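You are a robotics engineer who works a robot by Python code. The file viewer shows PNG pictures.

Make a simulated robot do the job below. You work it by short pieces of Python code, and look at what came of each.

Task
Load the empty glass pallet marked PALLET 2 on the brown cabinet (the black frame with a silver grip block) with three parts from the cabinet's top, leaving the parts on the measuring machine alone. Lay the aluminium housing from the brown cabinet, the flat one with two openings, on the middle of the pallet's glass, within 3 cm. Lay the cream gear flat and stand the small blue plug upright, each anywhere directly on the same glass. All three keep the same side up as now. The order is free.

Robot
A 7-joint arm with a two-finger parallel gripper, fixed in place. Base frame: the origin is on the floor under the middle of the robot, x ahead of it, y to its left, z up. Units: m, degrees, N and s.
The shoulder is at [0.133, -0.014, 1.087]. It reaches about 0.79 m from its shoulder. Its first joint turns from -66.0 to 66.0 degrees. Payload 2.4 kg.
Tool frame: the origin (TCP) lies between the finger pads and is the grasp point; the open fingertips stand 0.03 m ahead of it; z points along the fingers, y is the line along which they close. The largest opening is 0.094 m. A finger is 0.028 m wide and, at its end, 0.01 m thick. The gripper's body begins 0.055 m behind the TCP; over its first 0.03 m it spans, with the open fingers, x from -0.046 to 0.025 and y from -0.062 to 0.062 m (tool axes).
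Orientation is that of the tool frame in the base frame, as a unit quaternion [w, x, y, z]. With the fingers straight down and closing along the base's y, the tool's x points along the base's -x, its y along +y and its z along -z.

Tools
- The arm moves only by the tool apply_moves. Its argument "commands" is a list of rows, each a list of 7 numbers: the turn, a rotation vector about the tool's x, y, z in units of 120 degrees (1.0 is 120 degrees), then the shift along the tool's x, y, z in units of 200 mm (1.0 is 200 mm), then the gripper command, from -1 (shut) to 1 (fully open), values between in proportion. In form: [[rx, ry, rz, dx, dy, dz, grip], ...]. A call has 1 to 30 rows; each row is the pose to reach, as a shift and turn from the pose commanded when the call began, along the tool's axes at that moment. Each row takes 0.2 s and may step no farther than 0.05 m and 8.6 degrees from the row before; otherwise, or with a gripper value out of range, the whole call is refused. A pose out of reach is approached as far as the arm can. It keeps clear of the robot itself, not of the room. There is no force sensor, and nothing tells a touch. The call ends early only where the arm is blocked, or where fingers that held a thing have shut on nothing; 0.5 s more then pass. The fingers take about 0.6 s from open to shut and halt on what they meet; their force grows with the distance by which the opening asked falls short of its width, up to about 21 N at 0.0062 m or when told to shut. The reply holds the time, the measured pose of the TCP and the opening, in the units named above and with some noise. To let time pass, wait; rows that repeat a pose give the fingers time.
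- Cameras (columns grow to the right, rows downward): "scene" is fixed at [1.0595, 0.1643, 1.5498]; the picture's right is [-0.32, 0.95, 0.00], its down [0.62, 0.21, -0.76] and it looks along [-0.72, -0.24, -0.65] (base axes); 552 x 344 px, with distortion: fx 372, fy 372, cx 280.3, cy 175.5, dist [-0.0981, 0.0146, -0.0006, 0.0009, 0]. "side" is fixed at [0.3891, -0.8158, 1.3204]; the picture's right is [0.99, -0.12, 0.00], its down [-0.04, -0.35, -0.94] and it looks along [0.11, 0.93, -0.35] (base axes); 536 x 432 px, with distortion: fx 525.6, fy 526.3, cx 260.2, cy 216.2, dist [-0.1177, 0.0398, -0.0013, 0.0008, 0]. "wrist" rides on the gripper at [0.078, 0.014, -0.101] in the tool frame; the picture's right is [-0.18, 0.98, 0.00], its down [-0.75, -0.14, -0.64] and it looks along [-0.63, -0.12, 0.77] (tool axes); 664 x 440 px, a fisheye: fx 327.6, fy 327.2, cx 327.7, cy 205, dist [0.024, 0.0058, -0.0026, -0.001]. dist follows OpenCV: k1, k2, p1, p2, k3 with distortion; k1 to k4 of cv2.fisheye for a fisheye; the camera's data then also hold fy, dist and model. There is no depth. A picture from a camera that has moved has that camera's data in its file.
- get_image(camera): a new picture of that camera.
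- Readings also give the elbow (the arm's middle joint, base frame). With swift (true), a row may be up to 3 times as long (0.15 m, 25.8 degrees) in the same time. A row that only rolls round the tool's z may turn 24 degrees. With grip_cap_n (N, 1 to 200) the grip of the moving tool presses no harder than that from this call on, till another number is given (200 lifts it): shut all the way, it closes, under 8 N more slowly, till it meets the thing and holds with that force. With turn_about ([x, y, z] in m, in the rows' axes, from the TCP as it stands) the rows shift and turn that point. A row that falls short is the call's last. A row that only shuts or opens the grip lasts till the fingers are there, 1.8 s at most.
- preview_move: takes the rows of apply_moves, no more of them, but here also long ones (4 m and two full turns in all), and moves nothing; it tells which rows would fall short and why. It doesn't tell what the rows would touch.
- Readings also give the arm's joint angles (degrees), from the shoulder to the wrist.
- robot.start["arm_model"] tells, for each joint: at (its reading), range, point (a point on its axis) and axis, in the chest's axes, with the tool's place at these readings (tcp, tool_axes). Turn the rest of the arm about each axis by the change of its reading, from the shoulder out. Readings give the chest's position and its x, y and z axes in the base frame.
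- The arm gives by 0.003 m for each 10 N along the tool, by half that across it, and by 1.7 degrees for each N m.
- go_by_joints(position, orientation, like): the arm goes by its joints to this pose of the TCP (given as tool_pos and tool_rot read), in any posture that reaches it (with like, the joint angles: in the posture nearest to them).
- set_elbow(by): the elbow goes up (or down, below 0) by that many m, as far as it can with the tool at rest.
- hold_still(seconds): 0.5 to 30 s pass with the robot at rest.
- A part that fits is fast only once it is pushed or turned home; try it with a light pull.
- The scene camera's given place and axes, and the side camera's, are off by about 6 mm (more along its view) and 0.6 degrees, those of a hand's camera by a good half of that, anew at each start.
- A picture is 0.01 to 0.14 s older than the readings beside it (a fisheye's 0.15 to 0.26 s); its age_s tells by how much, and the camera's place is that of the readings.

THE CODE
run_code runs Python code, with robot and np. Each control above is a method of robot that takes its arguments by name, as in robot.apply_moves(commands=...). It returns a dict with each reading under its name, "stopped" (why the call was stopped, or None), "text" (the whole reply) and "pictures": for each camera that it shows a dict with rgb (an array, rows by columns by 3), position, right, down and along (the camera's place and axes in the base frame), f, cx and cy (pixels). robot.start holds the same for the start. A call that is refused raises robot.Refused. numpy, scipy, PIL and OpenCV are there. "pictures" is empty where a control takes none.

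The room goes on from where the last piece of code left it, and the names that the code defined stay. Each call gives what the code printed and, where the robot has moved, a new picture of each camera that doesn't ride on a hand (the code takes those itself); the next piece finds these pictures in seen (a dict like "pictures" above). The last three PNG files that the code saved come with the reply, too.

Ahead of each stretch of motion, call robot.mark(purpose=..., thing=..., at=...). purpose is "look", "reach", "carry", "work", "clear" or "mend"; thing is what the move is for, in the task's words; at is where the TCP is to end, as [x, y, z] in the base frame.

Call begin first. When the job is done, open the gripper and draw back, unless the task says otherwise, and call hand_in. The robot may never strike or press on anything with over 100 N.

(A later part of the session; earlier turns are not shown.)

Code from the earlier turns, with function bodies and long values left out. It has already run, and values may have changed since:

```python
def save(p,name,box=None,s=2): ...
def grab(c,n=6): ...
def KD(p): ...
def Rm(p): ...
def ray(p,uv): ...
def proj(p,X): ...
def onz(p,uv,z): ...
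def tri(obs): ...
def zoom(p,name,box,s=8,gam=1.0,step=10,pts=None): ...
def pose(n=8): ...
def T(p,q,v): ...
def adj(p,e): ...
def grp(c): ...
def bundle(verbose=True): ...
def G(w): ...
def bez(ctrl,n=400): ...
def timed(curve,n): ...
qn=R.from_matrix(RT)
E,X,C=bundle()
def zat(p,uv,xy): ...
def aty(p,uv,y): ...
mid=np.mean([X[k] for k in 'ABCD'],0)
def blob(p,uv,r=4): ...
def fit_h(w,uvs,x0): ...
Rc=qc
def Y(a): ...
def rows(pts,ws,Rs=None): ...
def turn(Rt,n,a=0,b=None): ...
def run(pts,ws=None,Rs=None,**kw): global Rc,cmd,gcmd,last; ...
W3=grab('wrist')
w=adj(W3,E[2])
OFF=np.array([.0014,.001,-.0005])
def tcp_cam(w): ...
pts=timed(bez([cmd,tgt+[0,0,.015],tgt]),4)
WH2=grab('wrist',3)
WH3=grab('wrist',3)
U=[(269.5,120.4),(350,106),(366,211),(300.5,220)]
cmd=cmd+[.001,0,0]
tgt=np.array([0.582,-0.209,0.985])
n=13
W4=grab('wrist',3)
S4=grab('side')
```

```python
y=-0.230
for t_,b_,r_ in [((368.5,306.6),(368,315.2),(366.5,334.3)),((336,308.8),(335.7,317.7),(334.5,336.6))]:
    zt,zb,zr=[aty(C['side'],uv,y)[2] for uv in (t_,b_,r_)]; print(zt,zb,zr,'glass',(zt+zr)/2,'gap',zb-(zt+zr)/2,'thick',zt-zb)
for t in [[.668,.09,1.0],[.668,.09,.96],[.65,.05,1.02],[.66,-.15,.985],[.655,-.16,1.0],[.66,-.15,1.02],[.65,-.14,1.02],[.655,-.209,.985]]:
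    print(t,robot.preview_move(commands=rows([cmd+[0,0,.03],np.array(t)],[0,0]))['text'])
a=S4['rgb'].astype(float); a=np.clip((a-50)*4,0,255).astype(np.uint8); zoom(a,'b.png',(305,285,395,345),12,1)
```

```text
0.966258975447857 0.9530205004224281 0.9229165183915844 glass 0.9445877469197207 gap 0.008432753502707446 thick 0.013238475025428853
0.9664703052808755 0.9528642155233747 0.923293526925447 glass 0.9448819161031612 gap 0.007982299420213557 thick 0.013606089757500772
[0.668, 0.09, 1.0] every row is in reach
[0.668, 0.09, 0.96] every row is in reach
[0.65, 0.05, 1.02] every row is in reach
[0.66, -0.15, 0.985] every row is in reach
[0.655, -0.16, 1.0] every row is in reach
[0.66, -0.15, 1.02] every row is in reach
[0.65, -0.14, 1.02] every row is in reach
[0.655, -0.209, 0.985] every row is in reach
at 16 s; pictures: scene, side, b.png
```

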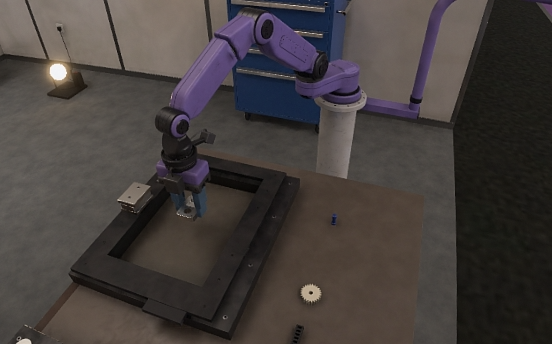

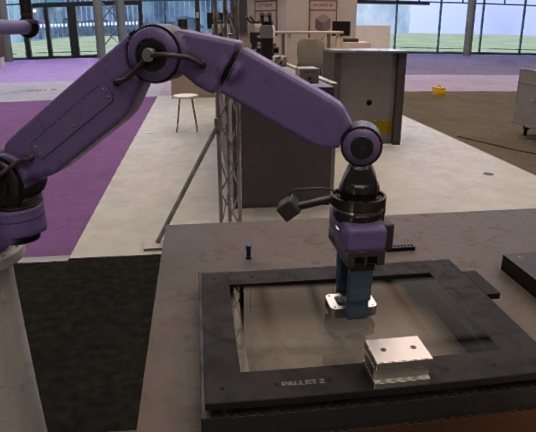

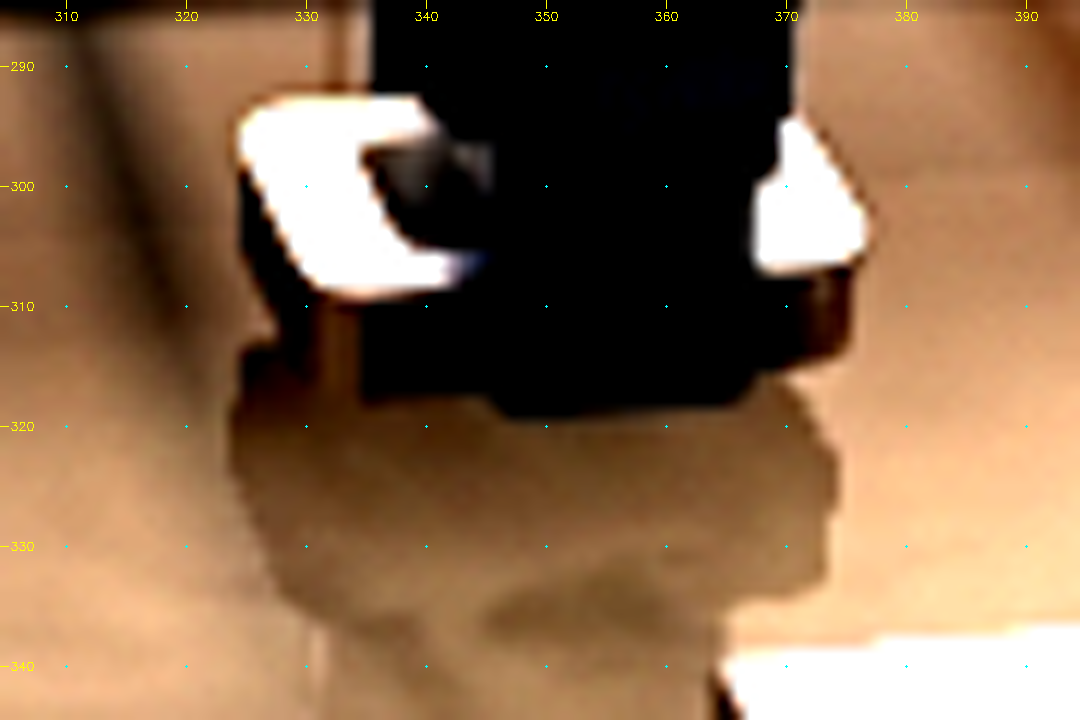

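```python
tgt=np.array([0.5825,-0.209,0.9765])
robot.mark(purpose="carry",thing="aluminium housing",at=list(map(float,tgt)))
run(timed(bez([cmd,tgt]),3))
S5=grab('side',3); zoom(S5,'b.png',(305,270,395,345),10,.7)
assert not last['stopped']
robot.mark(purpose="clear",thing="aluminium housing",at=list(map(float,tgt)))
run([tgt],[.062])
assert not last['stopped']
g=np.array([0.6678,0.090,0.953])
robot.mark(purpose="reach",thing="cream gear",at=[0.6678,0.090,0.9315])
pts=timed(bez([cmd,cmd+[0,0,.06],cmd+[0,0,.075],[.655,.09,1.06],g+[0,0,.06],g]),15); print(pts)
run(pts,[.062]*15)
W6=grab('wrist',3); w=adj(W6,E[2]); print(tcp_cam(W6))
zoom(w,'a.png',(180,40,500,300),4,.8,step=20,pts=proj(w,[X['gear']]))
```

```text
cmd [ 0.5825 -0.209   0.9765] meas [0.5821, -0.2101, 0.9778] [0.001, -0.001, 1.0, 0.0] grip 0.0416 stopped None t 16.5 [33.2, -17.1, 50.6, 69.0, 0.0, 60.4, -16.2]
cmd [ 0.5825 -0.209   0.9765] meas [0.5817, -0.2096, 0.9758] [0.0, 0.0, 1.0, 0.0] grip 0.0618 stopped None t 17.3 [33.2, -17.1, 50.7, 69.0, 0.0, 60.3, -16.2]
[[ 0.5825 -0.209   0.9815]
 [ 0.5827 -0.2081  0.9955]
 [ 0.5849 -0.1991  1.0148]
 [ 0.5908 -0.1758  1.0287]
 [ 0.5987 -0.1448  1.0363]
 [ 0.6077 -0.1098  1.04  ]
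 [ 0.6176 -0.0727  1.0408]
 [ 0.6279 -0.0349  1.0387]
 [ 0.6382  0.0018  1.0337]
 [ 0.6482  0.0356  1.0251]
 [ 0.6573  0.0641  1.0117]
 [ 0.6641  0.0829  0.9924]
 [ 0.6671  0.0892  0.972 ]
 [ 0.6678  0.09    0.958 ]
 [ 0.6678  0.09    0.953 ]]
cmd [0.6678 0.09   0.953 ] meas [0.6665, 0.0909, 0.9528] [0.0, 0.0, 1.0, 0.0] grip 0.0618 stopped None t 20.8 [6.5, -17.9, 67.3, 40.2, 0.0, 72.4, 11.3]
[0.6659 0.0907 0.9531]
at 21 s; pictures: scene, side, b.png, a.png
```

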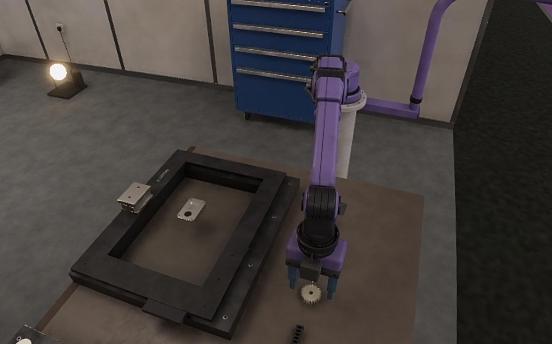

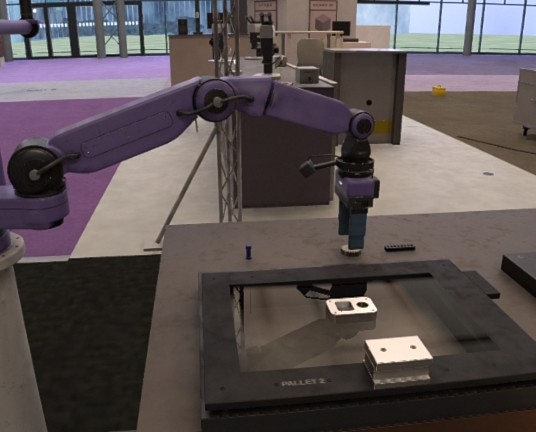

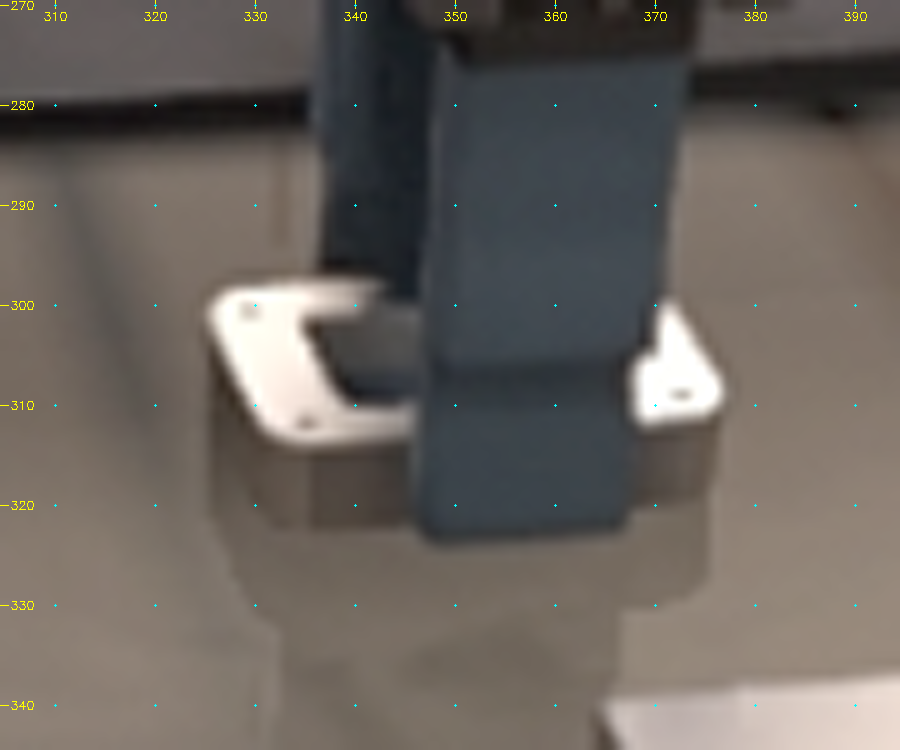

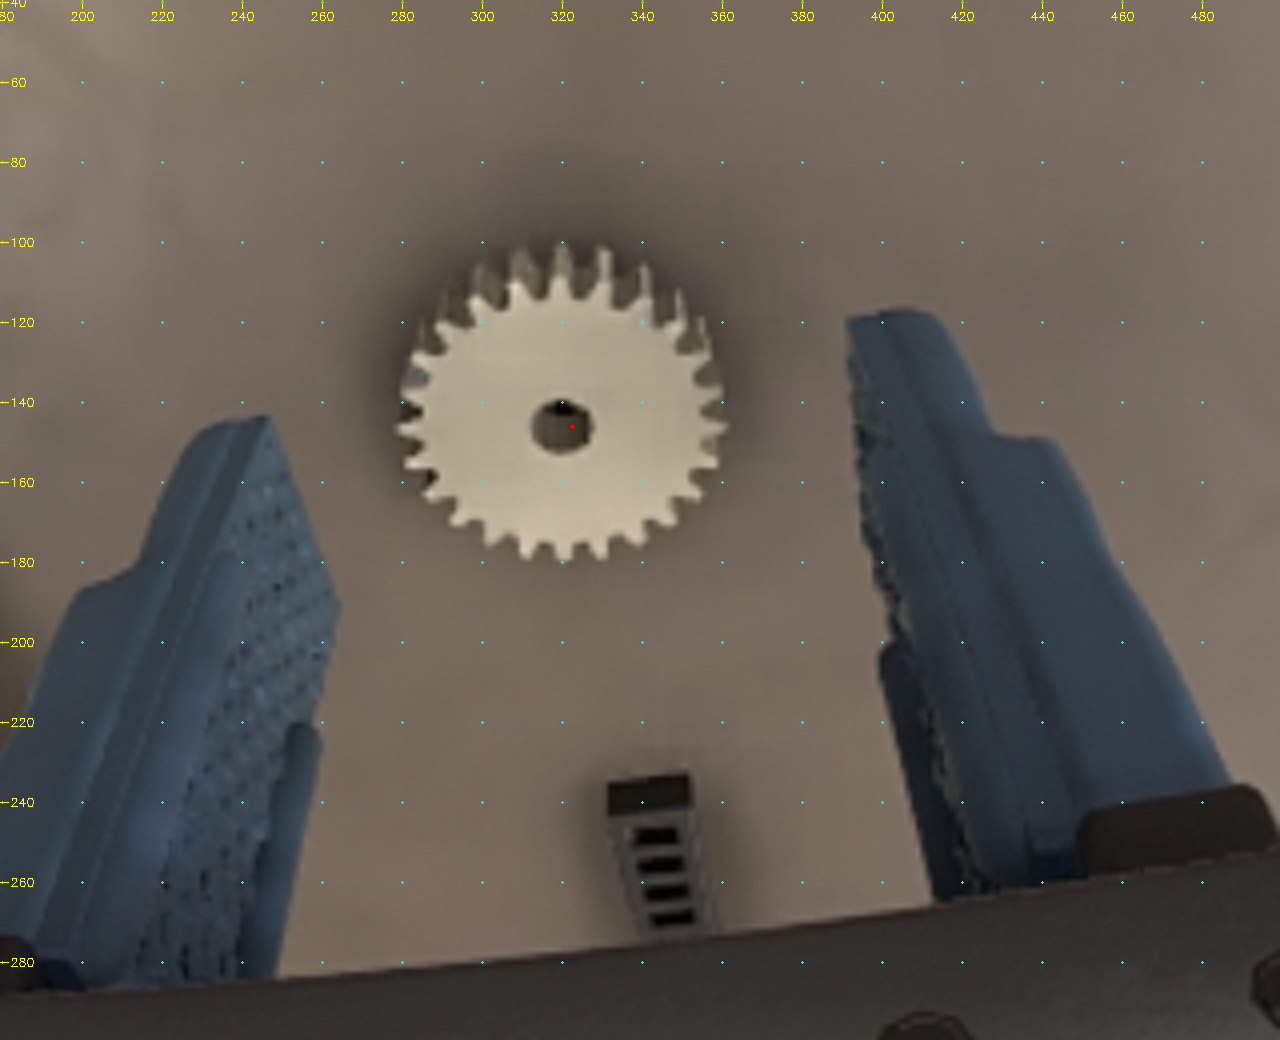

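```python
print(onz(w,(320,146.2),.910))
tgt=np.array([0.6678,0.0893,0.9316])
robot.mark(purpose="reach",thing="cream gear",at=list(map(float,tgt)))
run(list(timed(bez([cmd,tgt]),3))+[tgt],[.062]*3+[0])
WG=grab('wrist',3); print(tcp_cam(WG)); zoom(WG,'a.png',(180,60,500,300),4,.8,step=20)
zoom(grab('side',3),'b.png',(320,215,400,270),10,.7)
```

```text
[0.6673 0.0887 0.91  ]
cmd [0.6678 0.0893 0.9316] meas [0.6658, 0.0894, 0.9295] [0.0, -0.001, 1.0, 0.0] grip 0.0391 stopped None t 22.9 [6.5, -17.5, 69.8, 40.3, 0.0, 69.9, 11.0]
[0.6655 0.0907 0.9303]
at 23 s; pictures: scene, side, a.png, b.png
```

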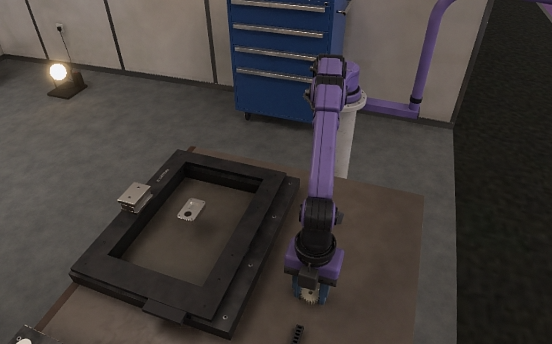

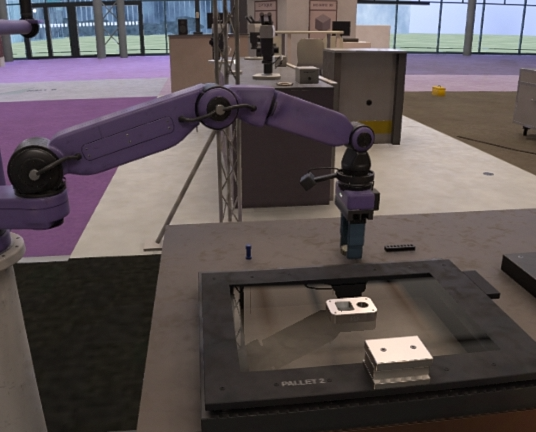

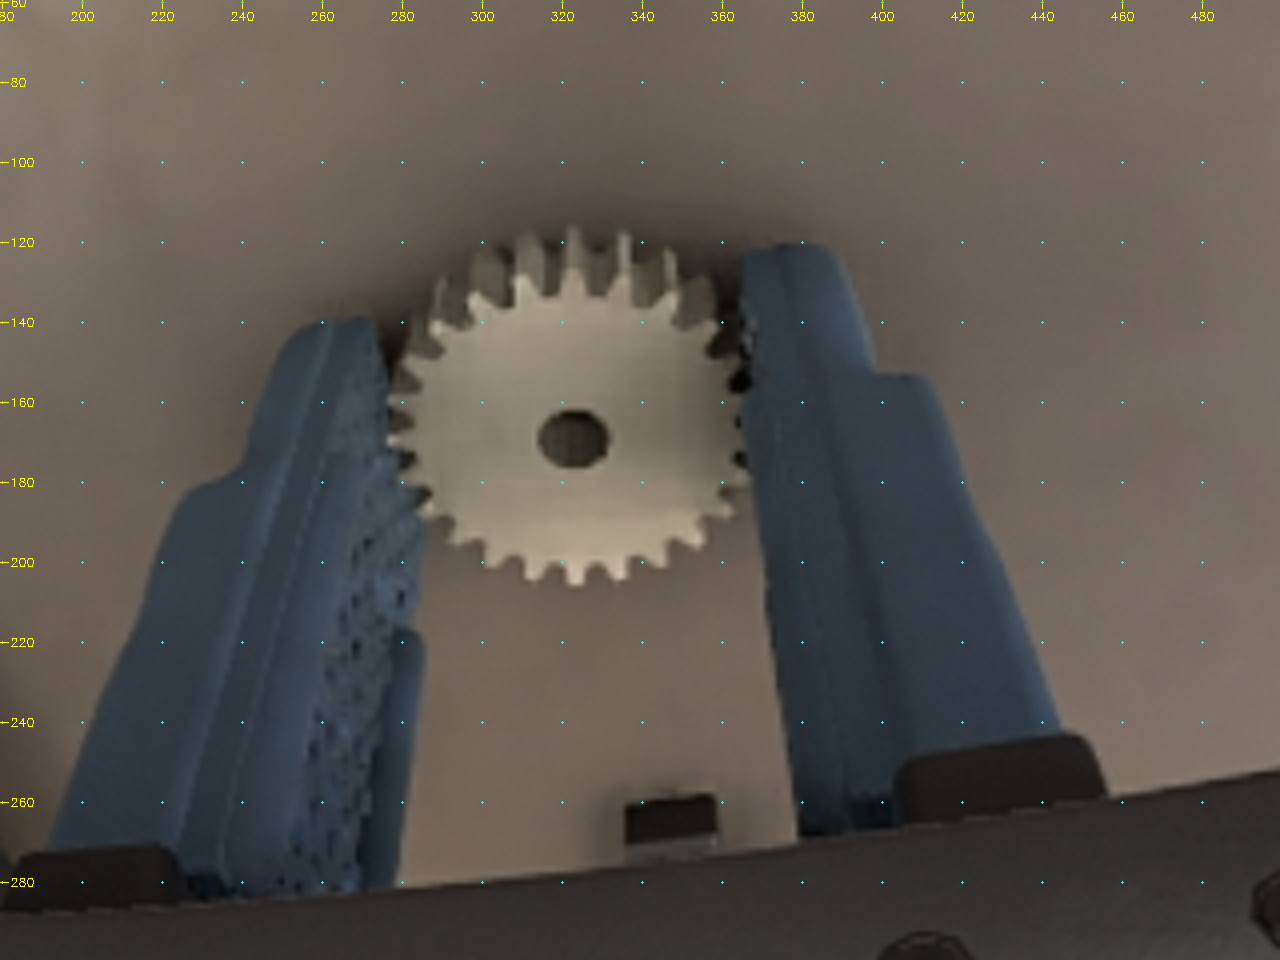

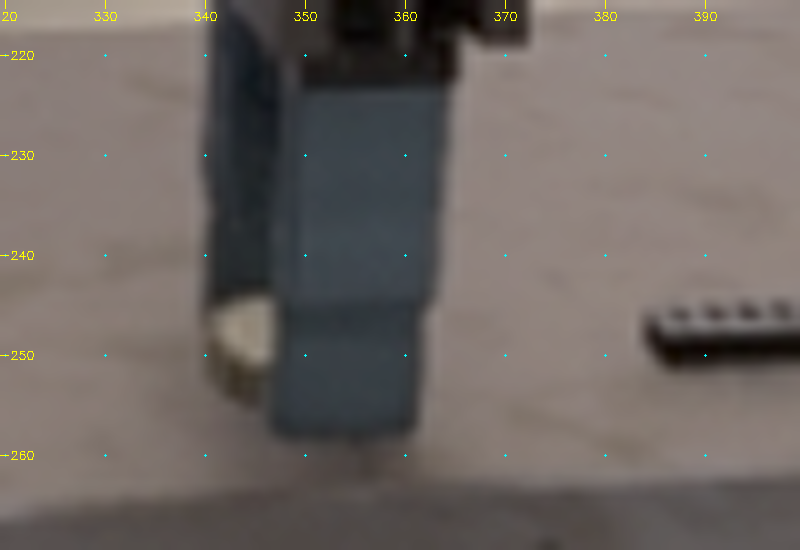

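```python
def carry_path(a,b,ztop,n):
    a=np.array(a);b=np.array(b)
    c=bez([a,[*a[:2],ztop-.02],[*a[:2],ztop+.01],[*(a[:2]*.7+b[:2]*.3),ztop+.005],[*b[:2],ztop+.005],[*b[:2],ztop-.003],b])
    s=np.r_[0,np.cumsum(np.linalg.norm(np.diff(c,axis=0),axis=1))]
    t=np.arange(1,n+1)/n; u=(.5*(3*t**2-2*t**3)+.5*(10*t**3-15*t**4+6*t**5))*s[-1]
    return np.stack([np.interp(u,s,c[:,i]) for i in range(3)],1)
tgt=np.array([0.657,-0.155,0.9765])
pts=carry_path(cmd,tgt,1.003,20); print(pts)
assert all(p[2]>.992 for p in pts if -.13<p[1]<.03)
robot.mark(purpose="carry",thing="cream gear",at=list(map(float,tgt)))
run(pts)
WG2=grab('wrist',3); print(tcp_cam(WG2)); zoom(WG2,'a.png',(180,60,500,300),4,.8,step=20)
print(blob(WG,(323,169),12),blob(WG2,(323,169),12))
S7=grab('side',3); zoom(S7,'b.png',(360,265,440,330),12,.7)
```

```text
[[ 0.6678  0.0893  0.9329]
 [ 0.6678  0.0893  0.9371]
 [ 0.6678  0.0892  0.9448]
 [ 0.6678  0.0884  0.956 ]
 [ 0.6676  0.0847  0.9703]
 [ 0.6671  0.0738  0.9845]
 [ 0.6663  0.0555  0.9941]
 [ 0.6653  0.0331  0.9997]
 [ 0.6642  0.0088  1.0028]
 [ 0.6631 -0.0165  1.0044]
 [ 0.662  -0.0419  1.0048]
 [ 0.6609 -0.0665  1.0044]
 [ 0.6599 -0.0895  1.0033]
 [ 0.659  -0.1102  1.0014]
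 [ 0.6582 -0.128   0.9987]
 [ 0.6576 -0.1423  0.9948]
 [ 0.6571 -0.1518  0.989 ]
 [ 0.657  -0.1548  0.982 ]
 [ 0.657  -0.155   0.9778]
 [ 0.657  -0.155   0.9765]]
cmd [ 0.657  -0.155   0.9765] meas [0.6557, -0.154, 0.9745] [0.0, -0.001, 1.0, 0.0] grip 0.0391 stopped None t 27.1 [21.6, -10.3, 65.3, 39.9, 0.0, 74.9, -11.4]
[ 0.6555 -0.155   0.9748]
(np.float64(323.62617589169105), np.float64(169.03463752920186)) (np.float64(323.46199586349536), np.float64(169.61053659657588))
at 27 s; pictures: scene, side, a.png, b.png
```

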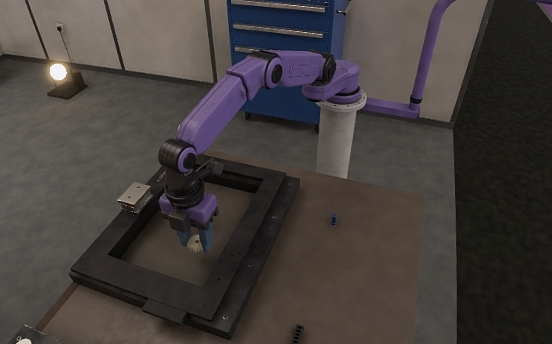

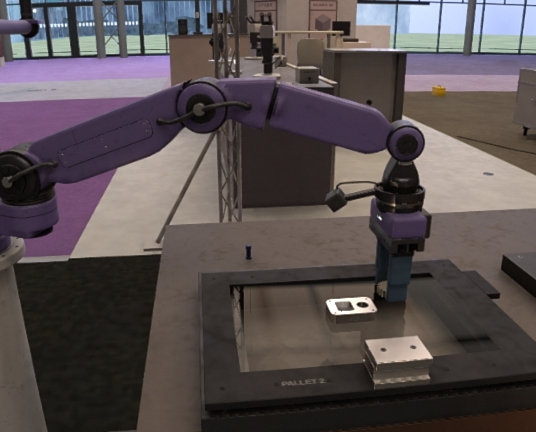

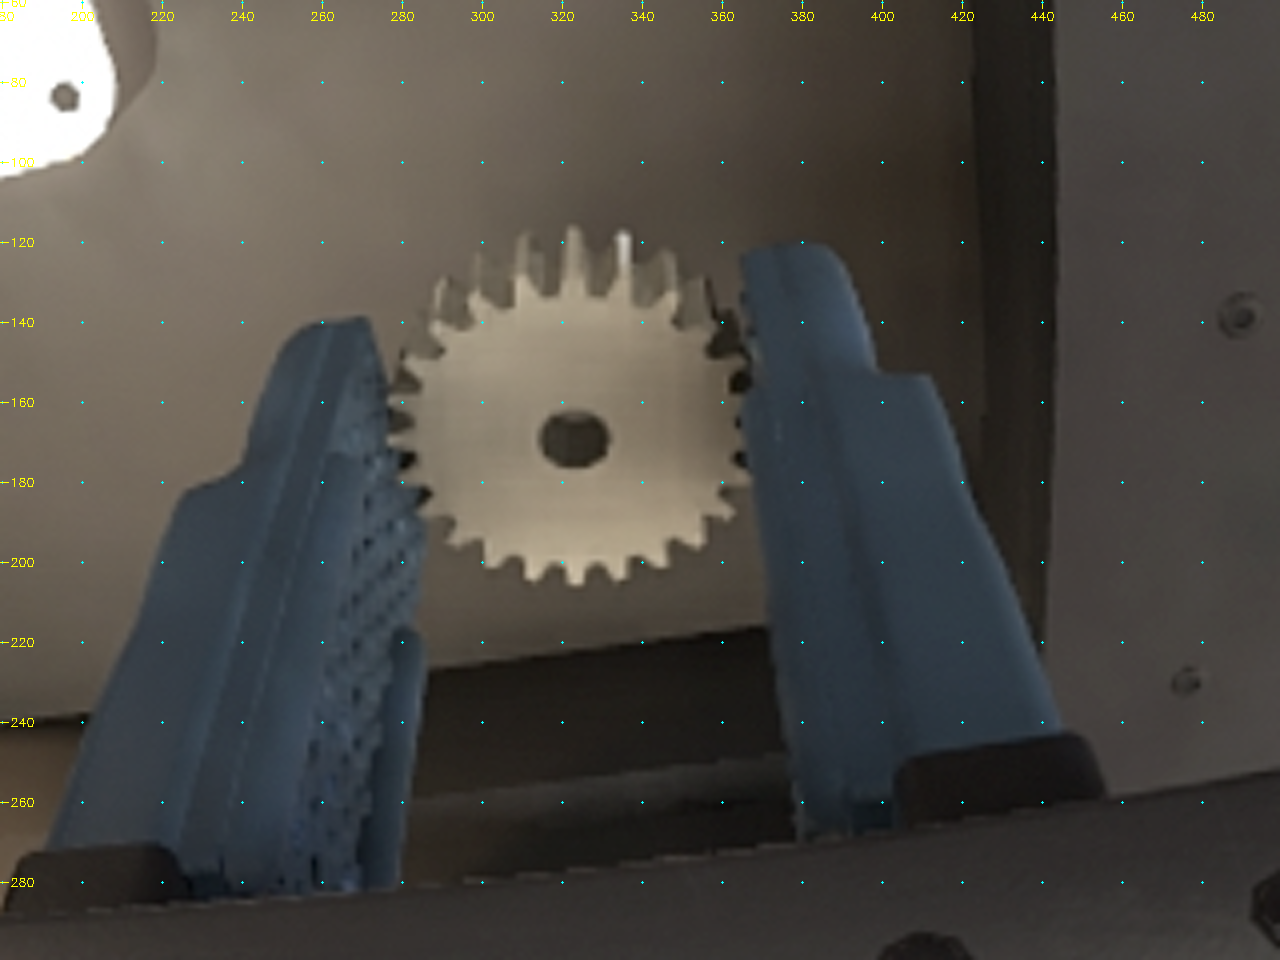

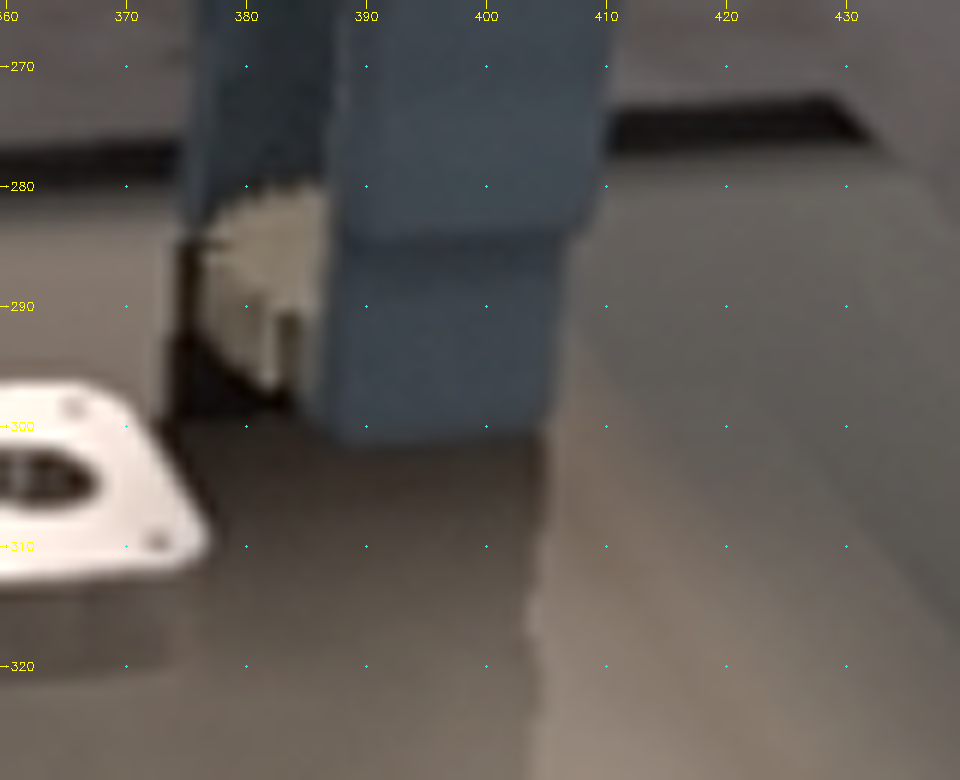

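```python
robot.mark(purpose="clear",thing="cream gear",at=list(map(float,cmd)))
run([cmd],[.056])
assert not last['stopped']
g=np.array([0.4675,0.090,0.966])
robot.mark(purpose="reach",thing="small blue plug",at=[0.4675,0.090,0.935])
pts=timed(bez([cmd,cmd+[0,0,.05],cmd+[-.005,.01,.065],[.48,.08,1.05],g+[0,0,.05],g]),14); print(pts)
run(pts,list(np.interp(np.arange(14),[4,9],[.056,.036])))
W8=grab('wrist',3); w=adj(W8,E[2]); print(tcp_cam(W8))
zoom(w,'a.png',(220,60,440,240),6,.8,step=20,pts=proj(w,[X['plug'],[*X['plug'][:2],.9]]))
zoom(grab('side',3),'b.png',(215,205,295,270),10,.7)
```

```text
cmd [ 0.657  -0.155   0.9765] meas [0.658, -0.1551, 0.9751] [0.0, -0.001, 1.0, 0.0] grip 0.0559 stopped None t 27.9 [21.4, -10.2, 65.6, 39.2, 0.0, 75.2, -11.4]
[[ 0.657  -0.1549  0.9819]
 [ 0.6555 -0.1528  0.9967]
 [ 0.6464 -0.1403  1.0135]
 [ 0.6299 -0.1181  1.024 ]
 [ 0.6093 -0.091   1.0299]
 [ 0.5865 -0.061   1.0329]
 [ 0.5625 -0.0297  1.0334]
 [ 0.5384  0.0014  1.0314]
 [ 0.5153  0.0309  1.0265]
 [ 0.4945  0.0572  1.0182]
 [ 0.478   0.0777  1.0047]
 [ 0.4693  0.0881  0.9863]
 [ 0.4676  0.0899  0.9714]
 [ 0.4675  0.09    0.966 ]]
cmd [0.4675 0.09   0.966 ] meas [0.466, 0.0903, 0.9655] [0.0, -0.001, 1.0, 0.0] grip 0.0358 stopped None t 31.0 [17.3, -38.2, 31.1, 109.9, 0.0, 39.0, 20.8]
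[0.4673 0.0905 0.9642]
at 31 s; pictures: scene, side, a.png, b.png
```

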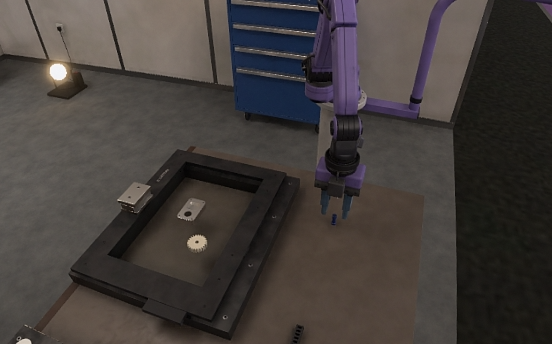

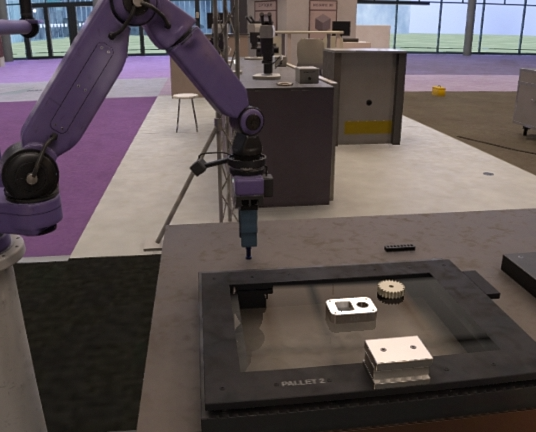

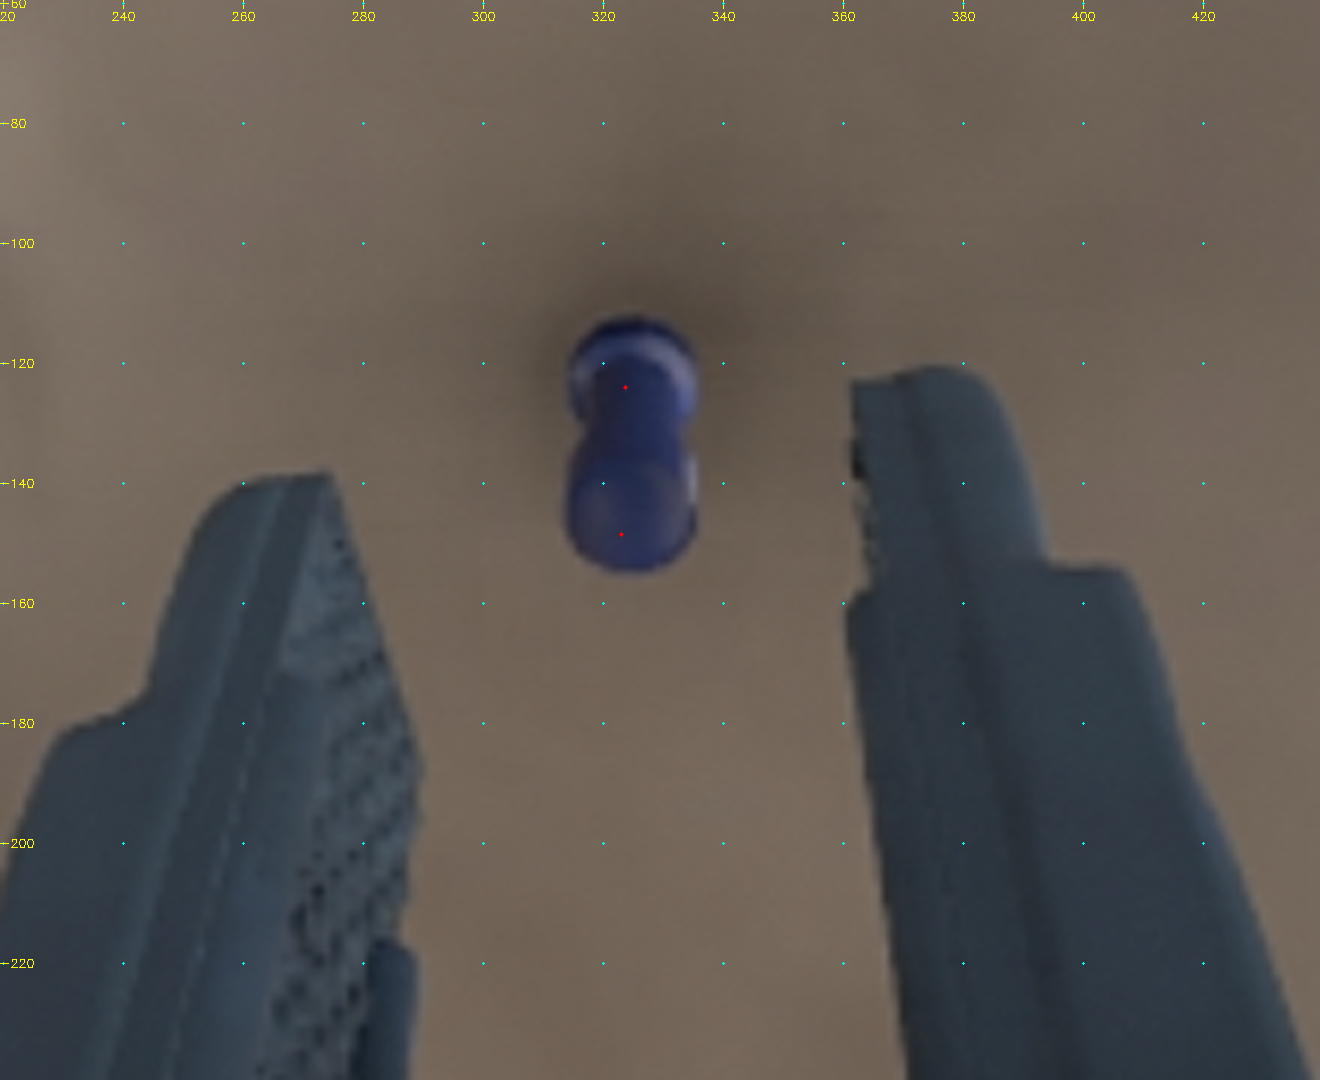

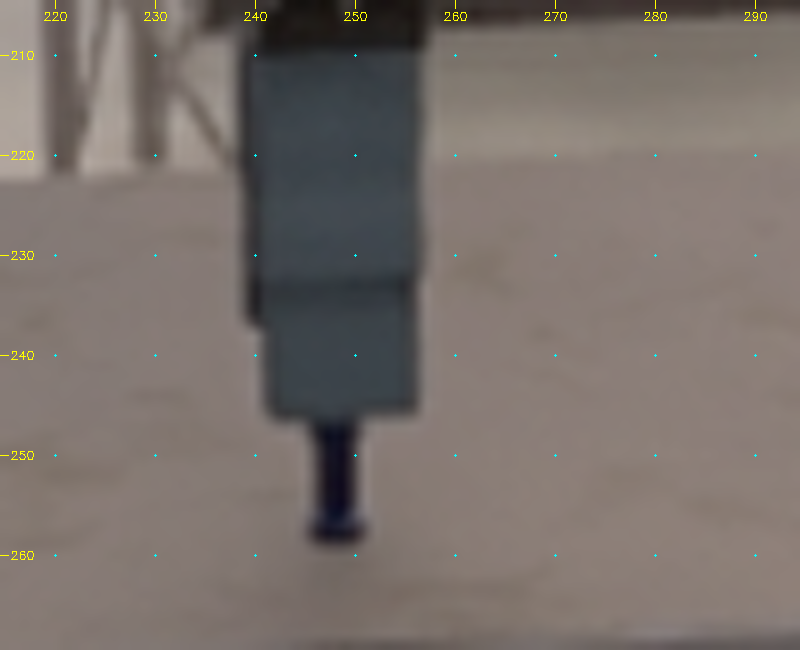

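```python
# wrist camera in the tool frame
wt=dict(W8); Mt=Rm(W8)@qn.as_matrix(); wt['right'],wt['down'],wt['along']=Mt; wt['position']=np.array([.078,.014,-.101])+qn.inv().apply(OFF); wt=adj(wt,E[2])
print('held gear',onz(wt,(323,169),.0205))
print('held housing',np.mean([onz(wt,u,.0177) for u in U],0))
print('plug top',onz(wt,(324.8,145.7),.0385),'foot',onz(wt,(325,124.5),.0625))
print('head dia',np.linalg.norm(onz(wt,(313.6,145),.0395)-onz(wt,(335.8,145),.0395)),'foot dia',np.linalg.norm(onz(wt,(314,124),.0625)-onz(wt,(335.8,124),.0625)))
print('ridge',aty(wt,(362,158),.0165),aty(wt,(361.5,123),.018))
```

```text
held gear [-0.0003 -0.0001  0.0205]
held housing [ 0.0013 -0.      0.0177]
plug top [0.0007 0.0007 0.0385] foot [0.     0.0005 0.0625]
head dia 0.010425449920041931 foot dia 0.011528752353686805
ridge [ 0.0548  0.0165 -0.0628] [ 0.0362  0.018  -0.0161]
at 31 s; pictures: none, as the robot has not moved
```

```python
tgt=np.array([0.4672,0.0906,0.938])
robot.mark(purpose="reach",thing="small blue plug",at=list(map(float,tgt)))
run(list(timed(bez([cmd,tgt]),4))+[tgt],[.03,.024,.024,.024,0],grip_cap_n=12)
WP=grab('wrist',3); print(tcp_cam(WP)); zoom(WP,'a.png',(240,90,420,240),6,.6,step=20)
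zoom(grab('side',3),'b.png',(215,205,295,270),10,.7)
zoom(grab('scene',3),'c.png',(305,185,365,240),12,.6)
```

```text
cmd [0.4672 0.0906 0.938 ] meas [0.4666, 0.0919, 0.9358] [-0.001, -0.001, 1.0, 0.0] grip 0.0101 stopped None t 33.2 [17.0, -38.3, 35.3, 110.7, 0.0, 34.0, 21.2]
[0.4641 0.0943 0.9368]
at 33 s; pictures: scene, side, a.png, b.png, c.png
```

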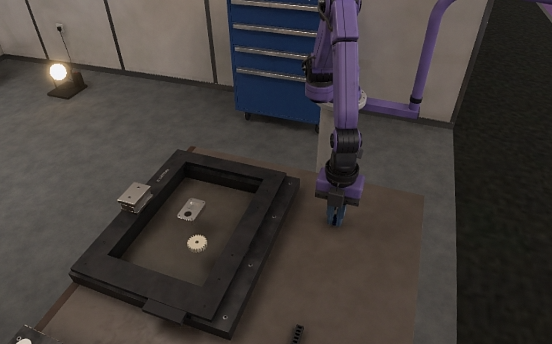

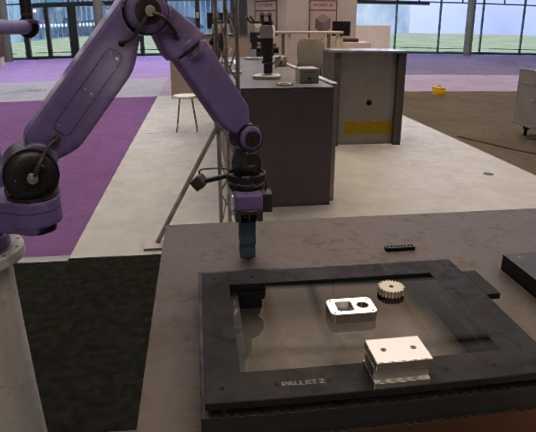

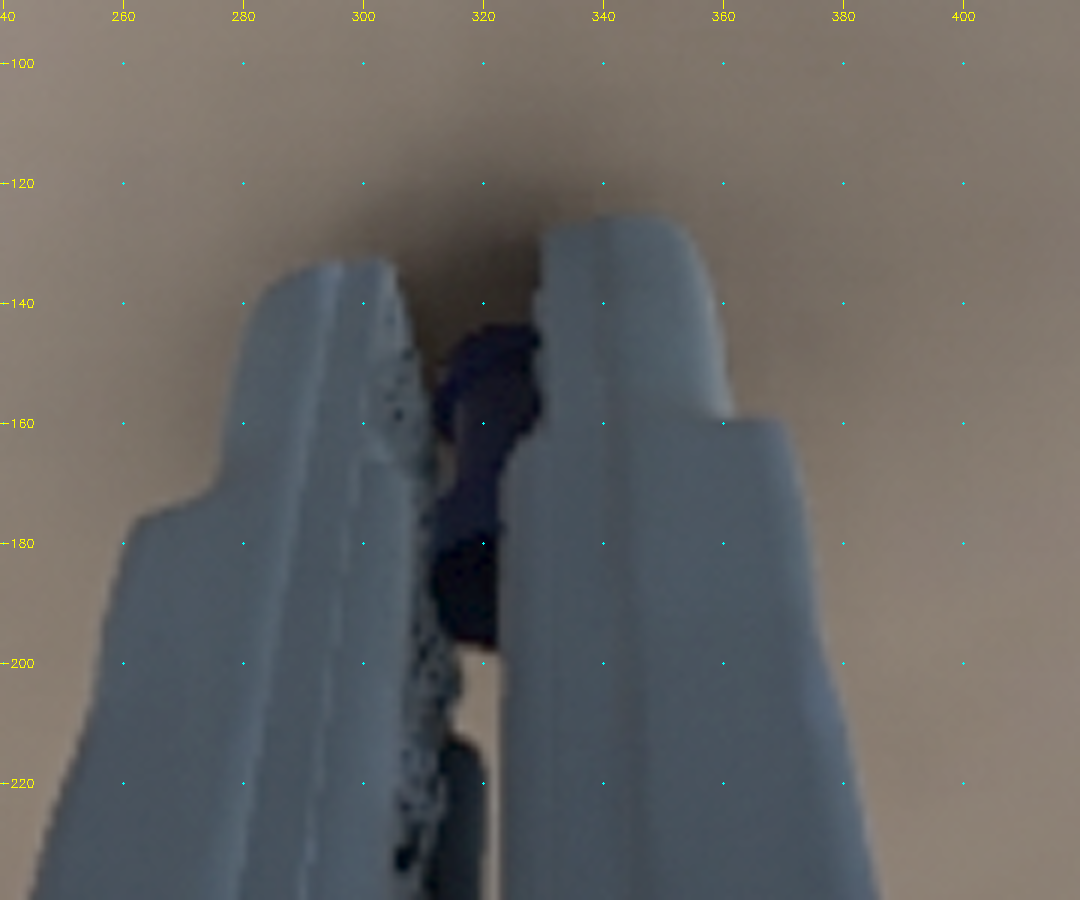

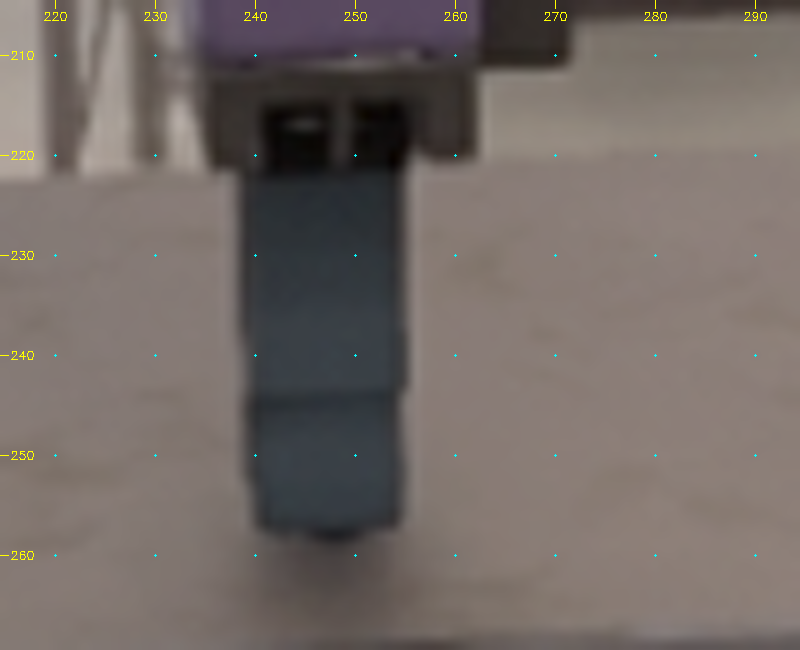

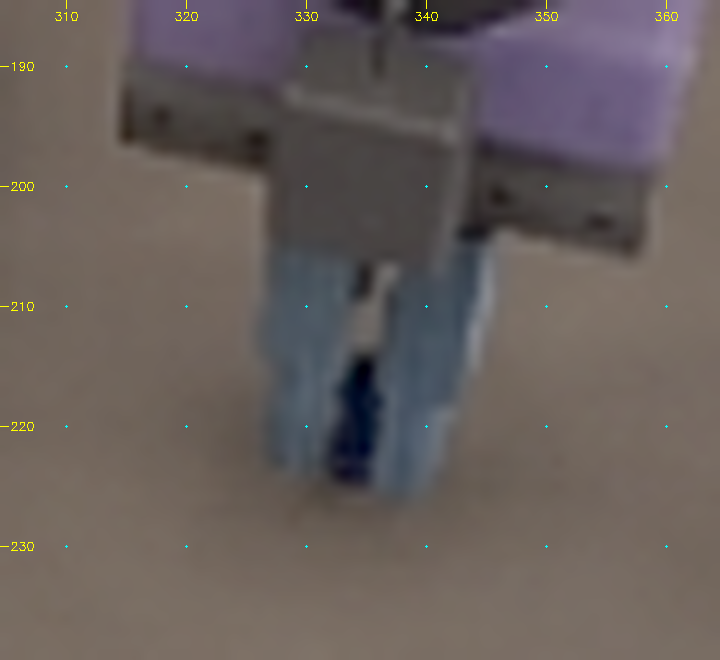

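```python
print('finger z at grasp',aty(C['side'],(243,257.4),.0918-.015),aty(C['side'],(252.5,257.1),.0918-.015))
tgt=np.array([0.485,-0.16,0.9828])
pts=carry_path(cmd,tgt,1.009,20)
assert all(p[2]>.998 for p in pts if -.13<p[1]<.03)
robot.mark(purpose="carry",thing="small blue plug",at=list(map(float,tgt)))
run(pts)
WP2=grab('wrist',3); print(tcp_cam(WP2)); zoom(WP2,'a.png',(240,90,420,240),6,.6,step=20)
S9=grab('side',6); zoom(S9,'b.png',(255,280,320,335),14,.6)
u,v=proj(C['scene'],[*tgt[:2],.96])[0].astype(int)
zoom(grab('scene',6),'c.png',(u-30,v-30,u+30,v+25),12,.6)
```

```text
finger z at grasp [0.4566 0.0768 0.9067] [0.4746 0.0768 0.9062]
cmd [ 0.485  -0.16    0.9828] meas [0.4843, -0.1592, 0.9812] [0.0, -0.001, 1.0, 0.0] grip 0.0101 stopped None t 37.5 [39.3, -28.1, 32.7, 102.3, 0.0, 45.0, -11.2]
[ 0.4835 -0.1596  0.9814]
at 38 s; pictures: scene, side, a.png, b.png, c.png
```

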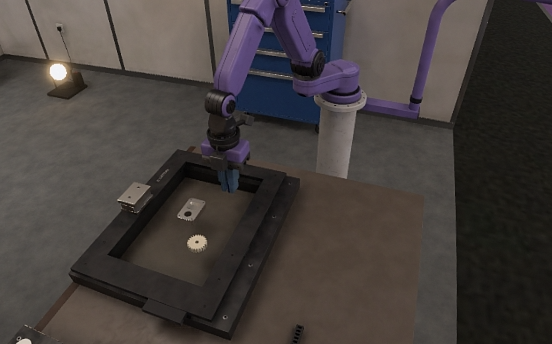

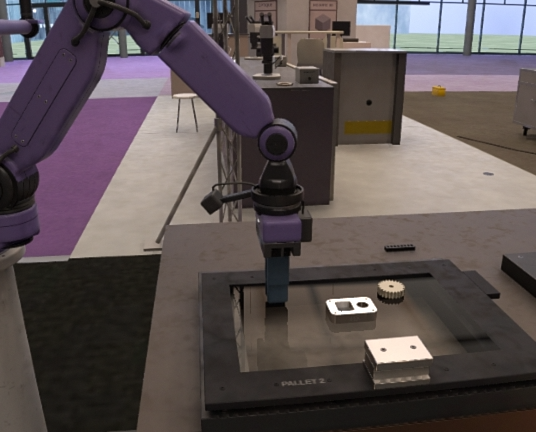

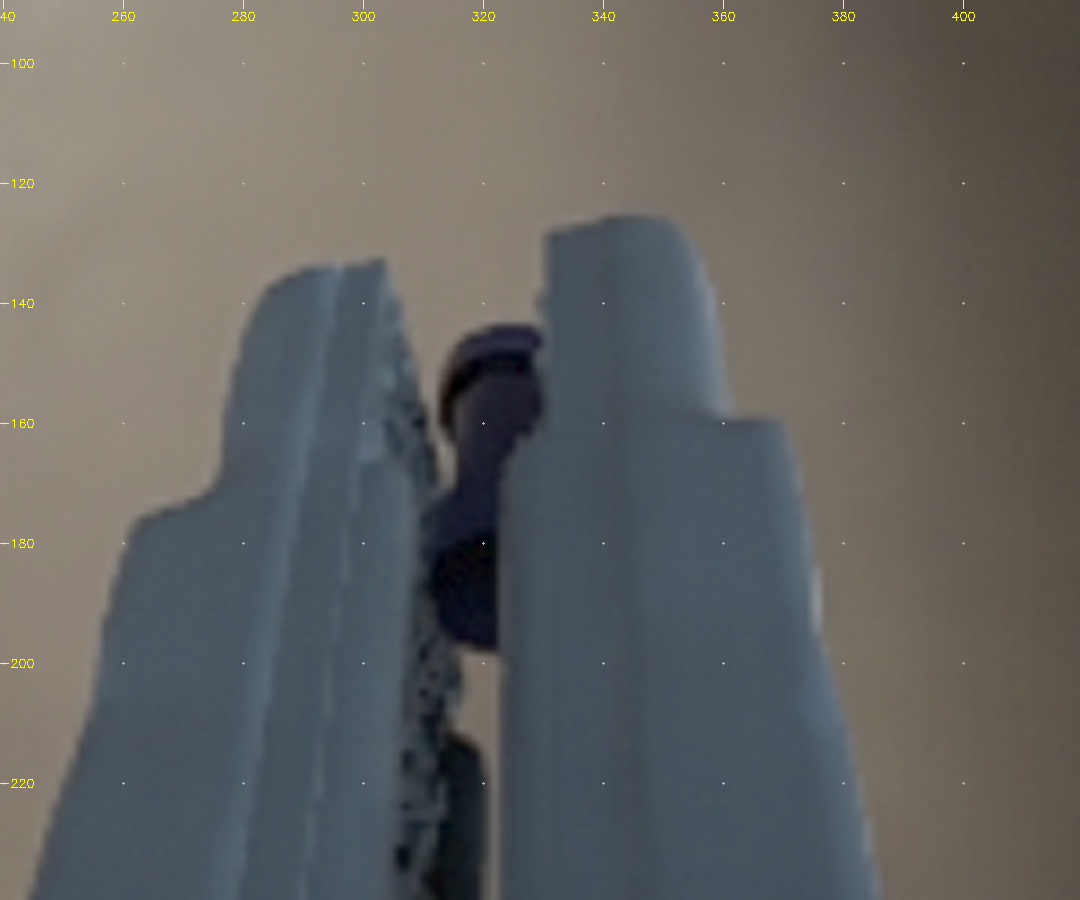

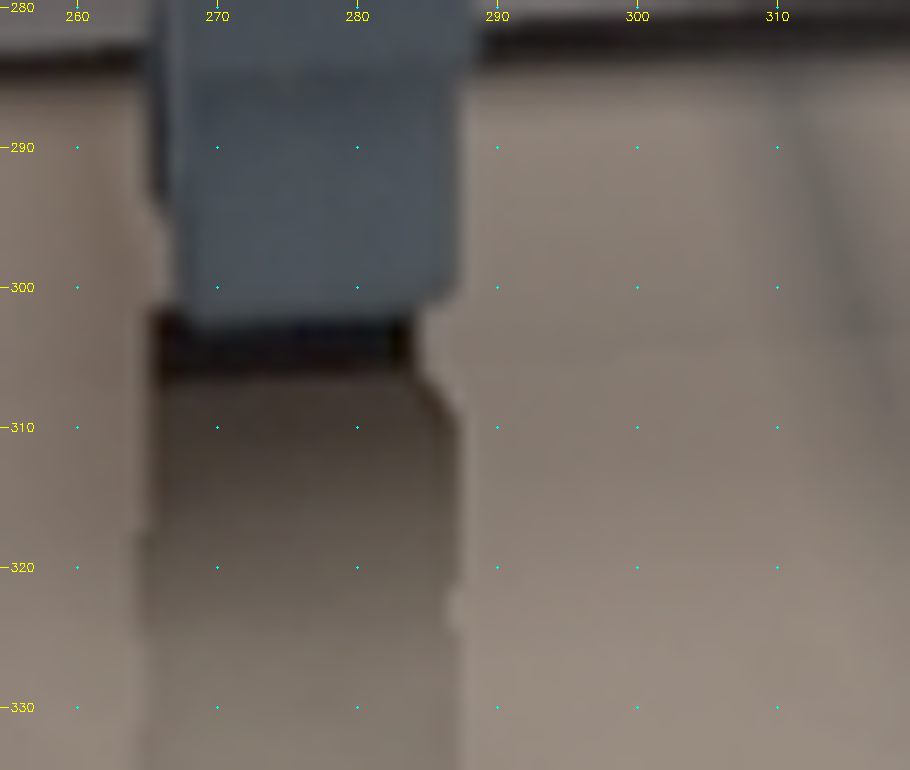

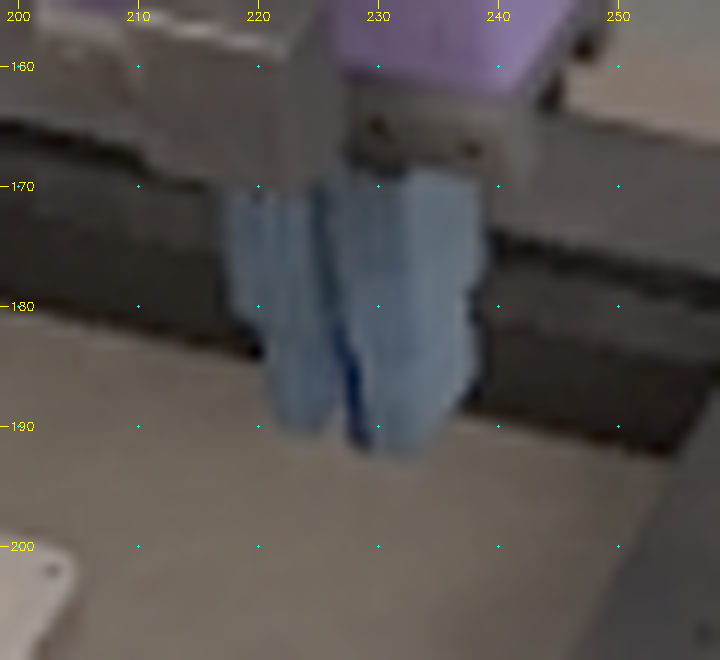

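```python
print('finger z now',aty(C['side'],(271,302.7),-.1596-.015),aty(C['side'],(282,302.0),-.1596-.015))
print('step & mirror',aty(C['side'],(288,283.7),-.1596-.02),aty(C['side'],(287,324.3),-.1596-.02))
print('corner & mirror',aty(C['side'],(286.5,300.6),-.1596-.013),aty(C['side'],(286.5,309.3),-.1596-.013))
```

```text
finger z now [ 0.4755 -0.1746  0.9503] [ 0.4911 -0.1746  0.9503]
step & mirror [ 0.4984 -0.1796  0.9814] [ 0.498  -0.1796  0.9162]
corner & mirror [ 0.4979 -0.1726  0.9509] [ 0.4981 -0.1726  0.9368]
at 38 s; pictures: none, as the robot has not moved
```

```python
end=np.array([0.44,-0.15,1.12])
robot.mark(purpose="clear",thing="small blue plug",at=list(map(float,end)))
pts=timed(bez([cmd,cmd+[0,0,.06],cmd+[0,0,.1],end]),8)
run([cmd]+list(pts),[.04]+list(np.interp(np.arange(8),[-1,4],[.04,.094])))
F={c:grab(c,6) for c in ['scene','side','wrist']}
zoom(F['scene'],'a.png',(165,165,255,265),10,.7)
zoom(F['side'],'b.png',(255,265,415,335),9,.7)
zoom(F['wrist'],'c.png',(100,20,560,300),3,.8,step=50)
```

```text
cmd [ 0.44 -0.15  1.12] meas [0.4396, -0.1507, 1.1199] [0.001, -0.001, 1.0, -0.001] grip 0.0936 stopped None t 40.1 [38.7, -27.4, 11.4, 102.2, 0.0, 66.3, -11.4]
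at 40 s; pictures: scene, side, a.png, b.png, c.png
```

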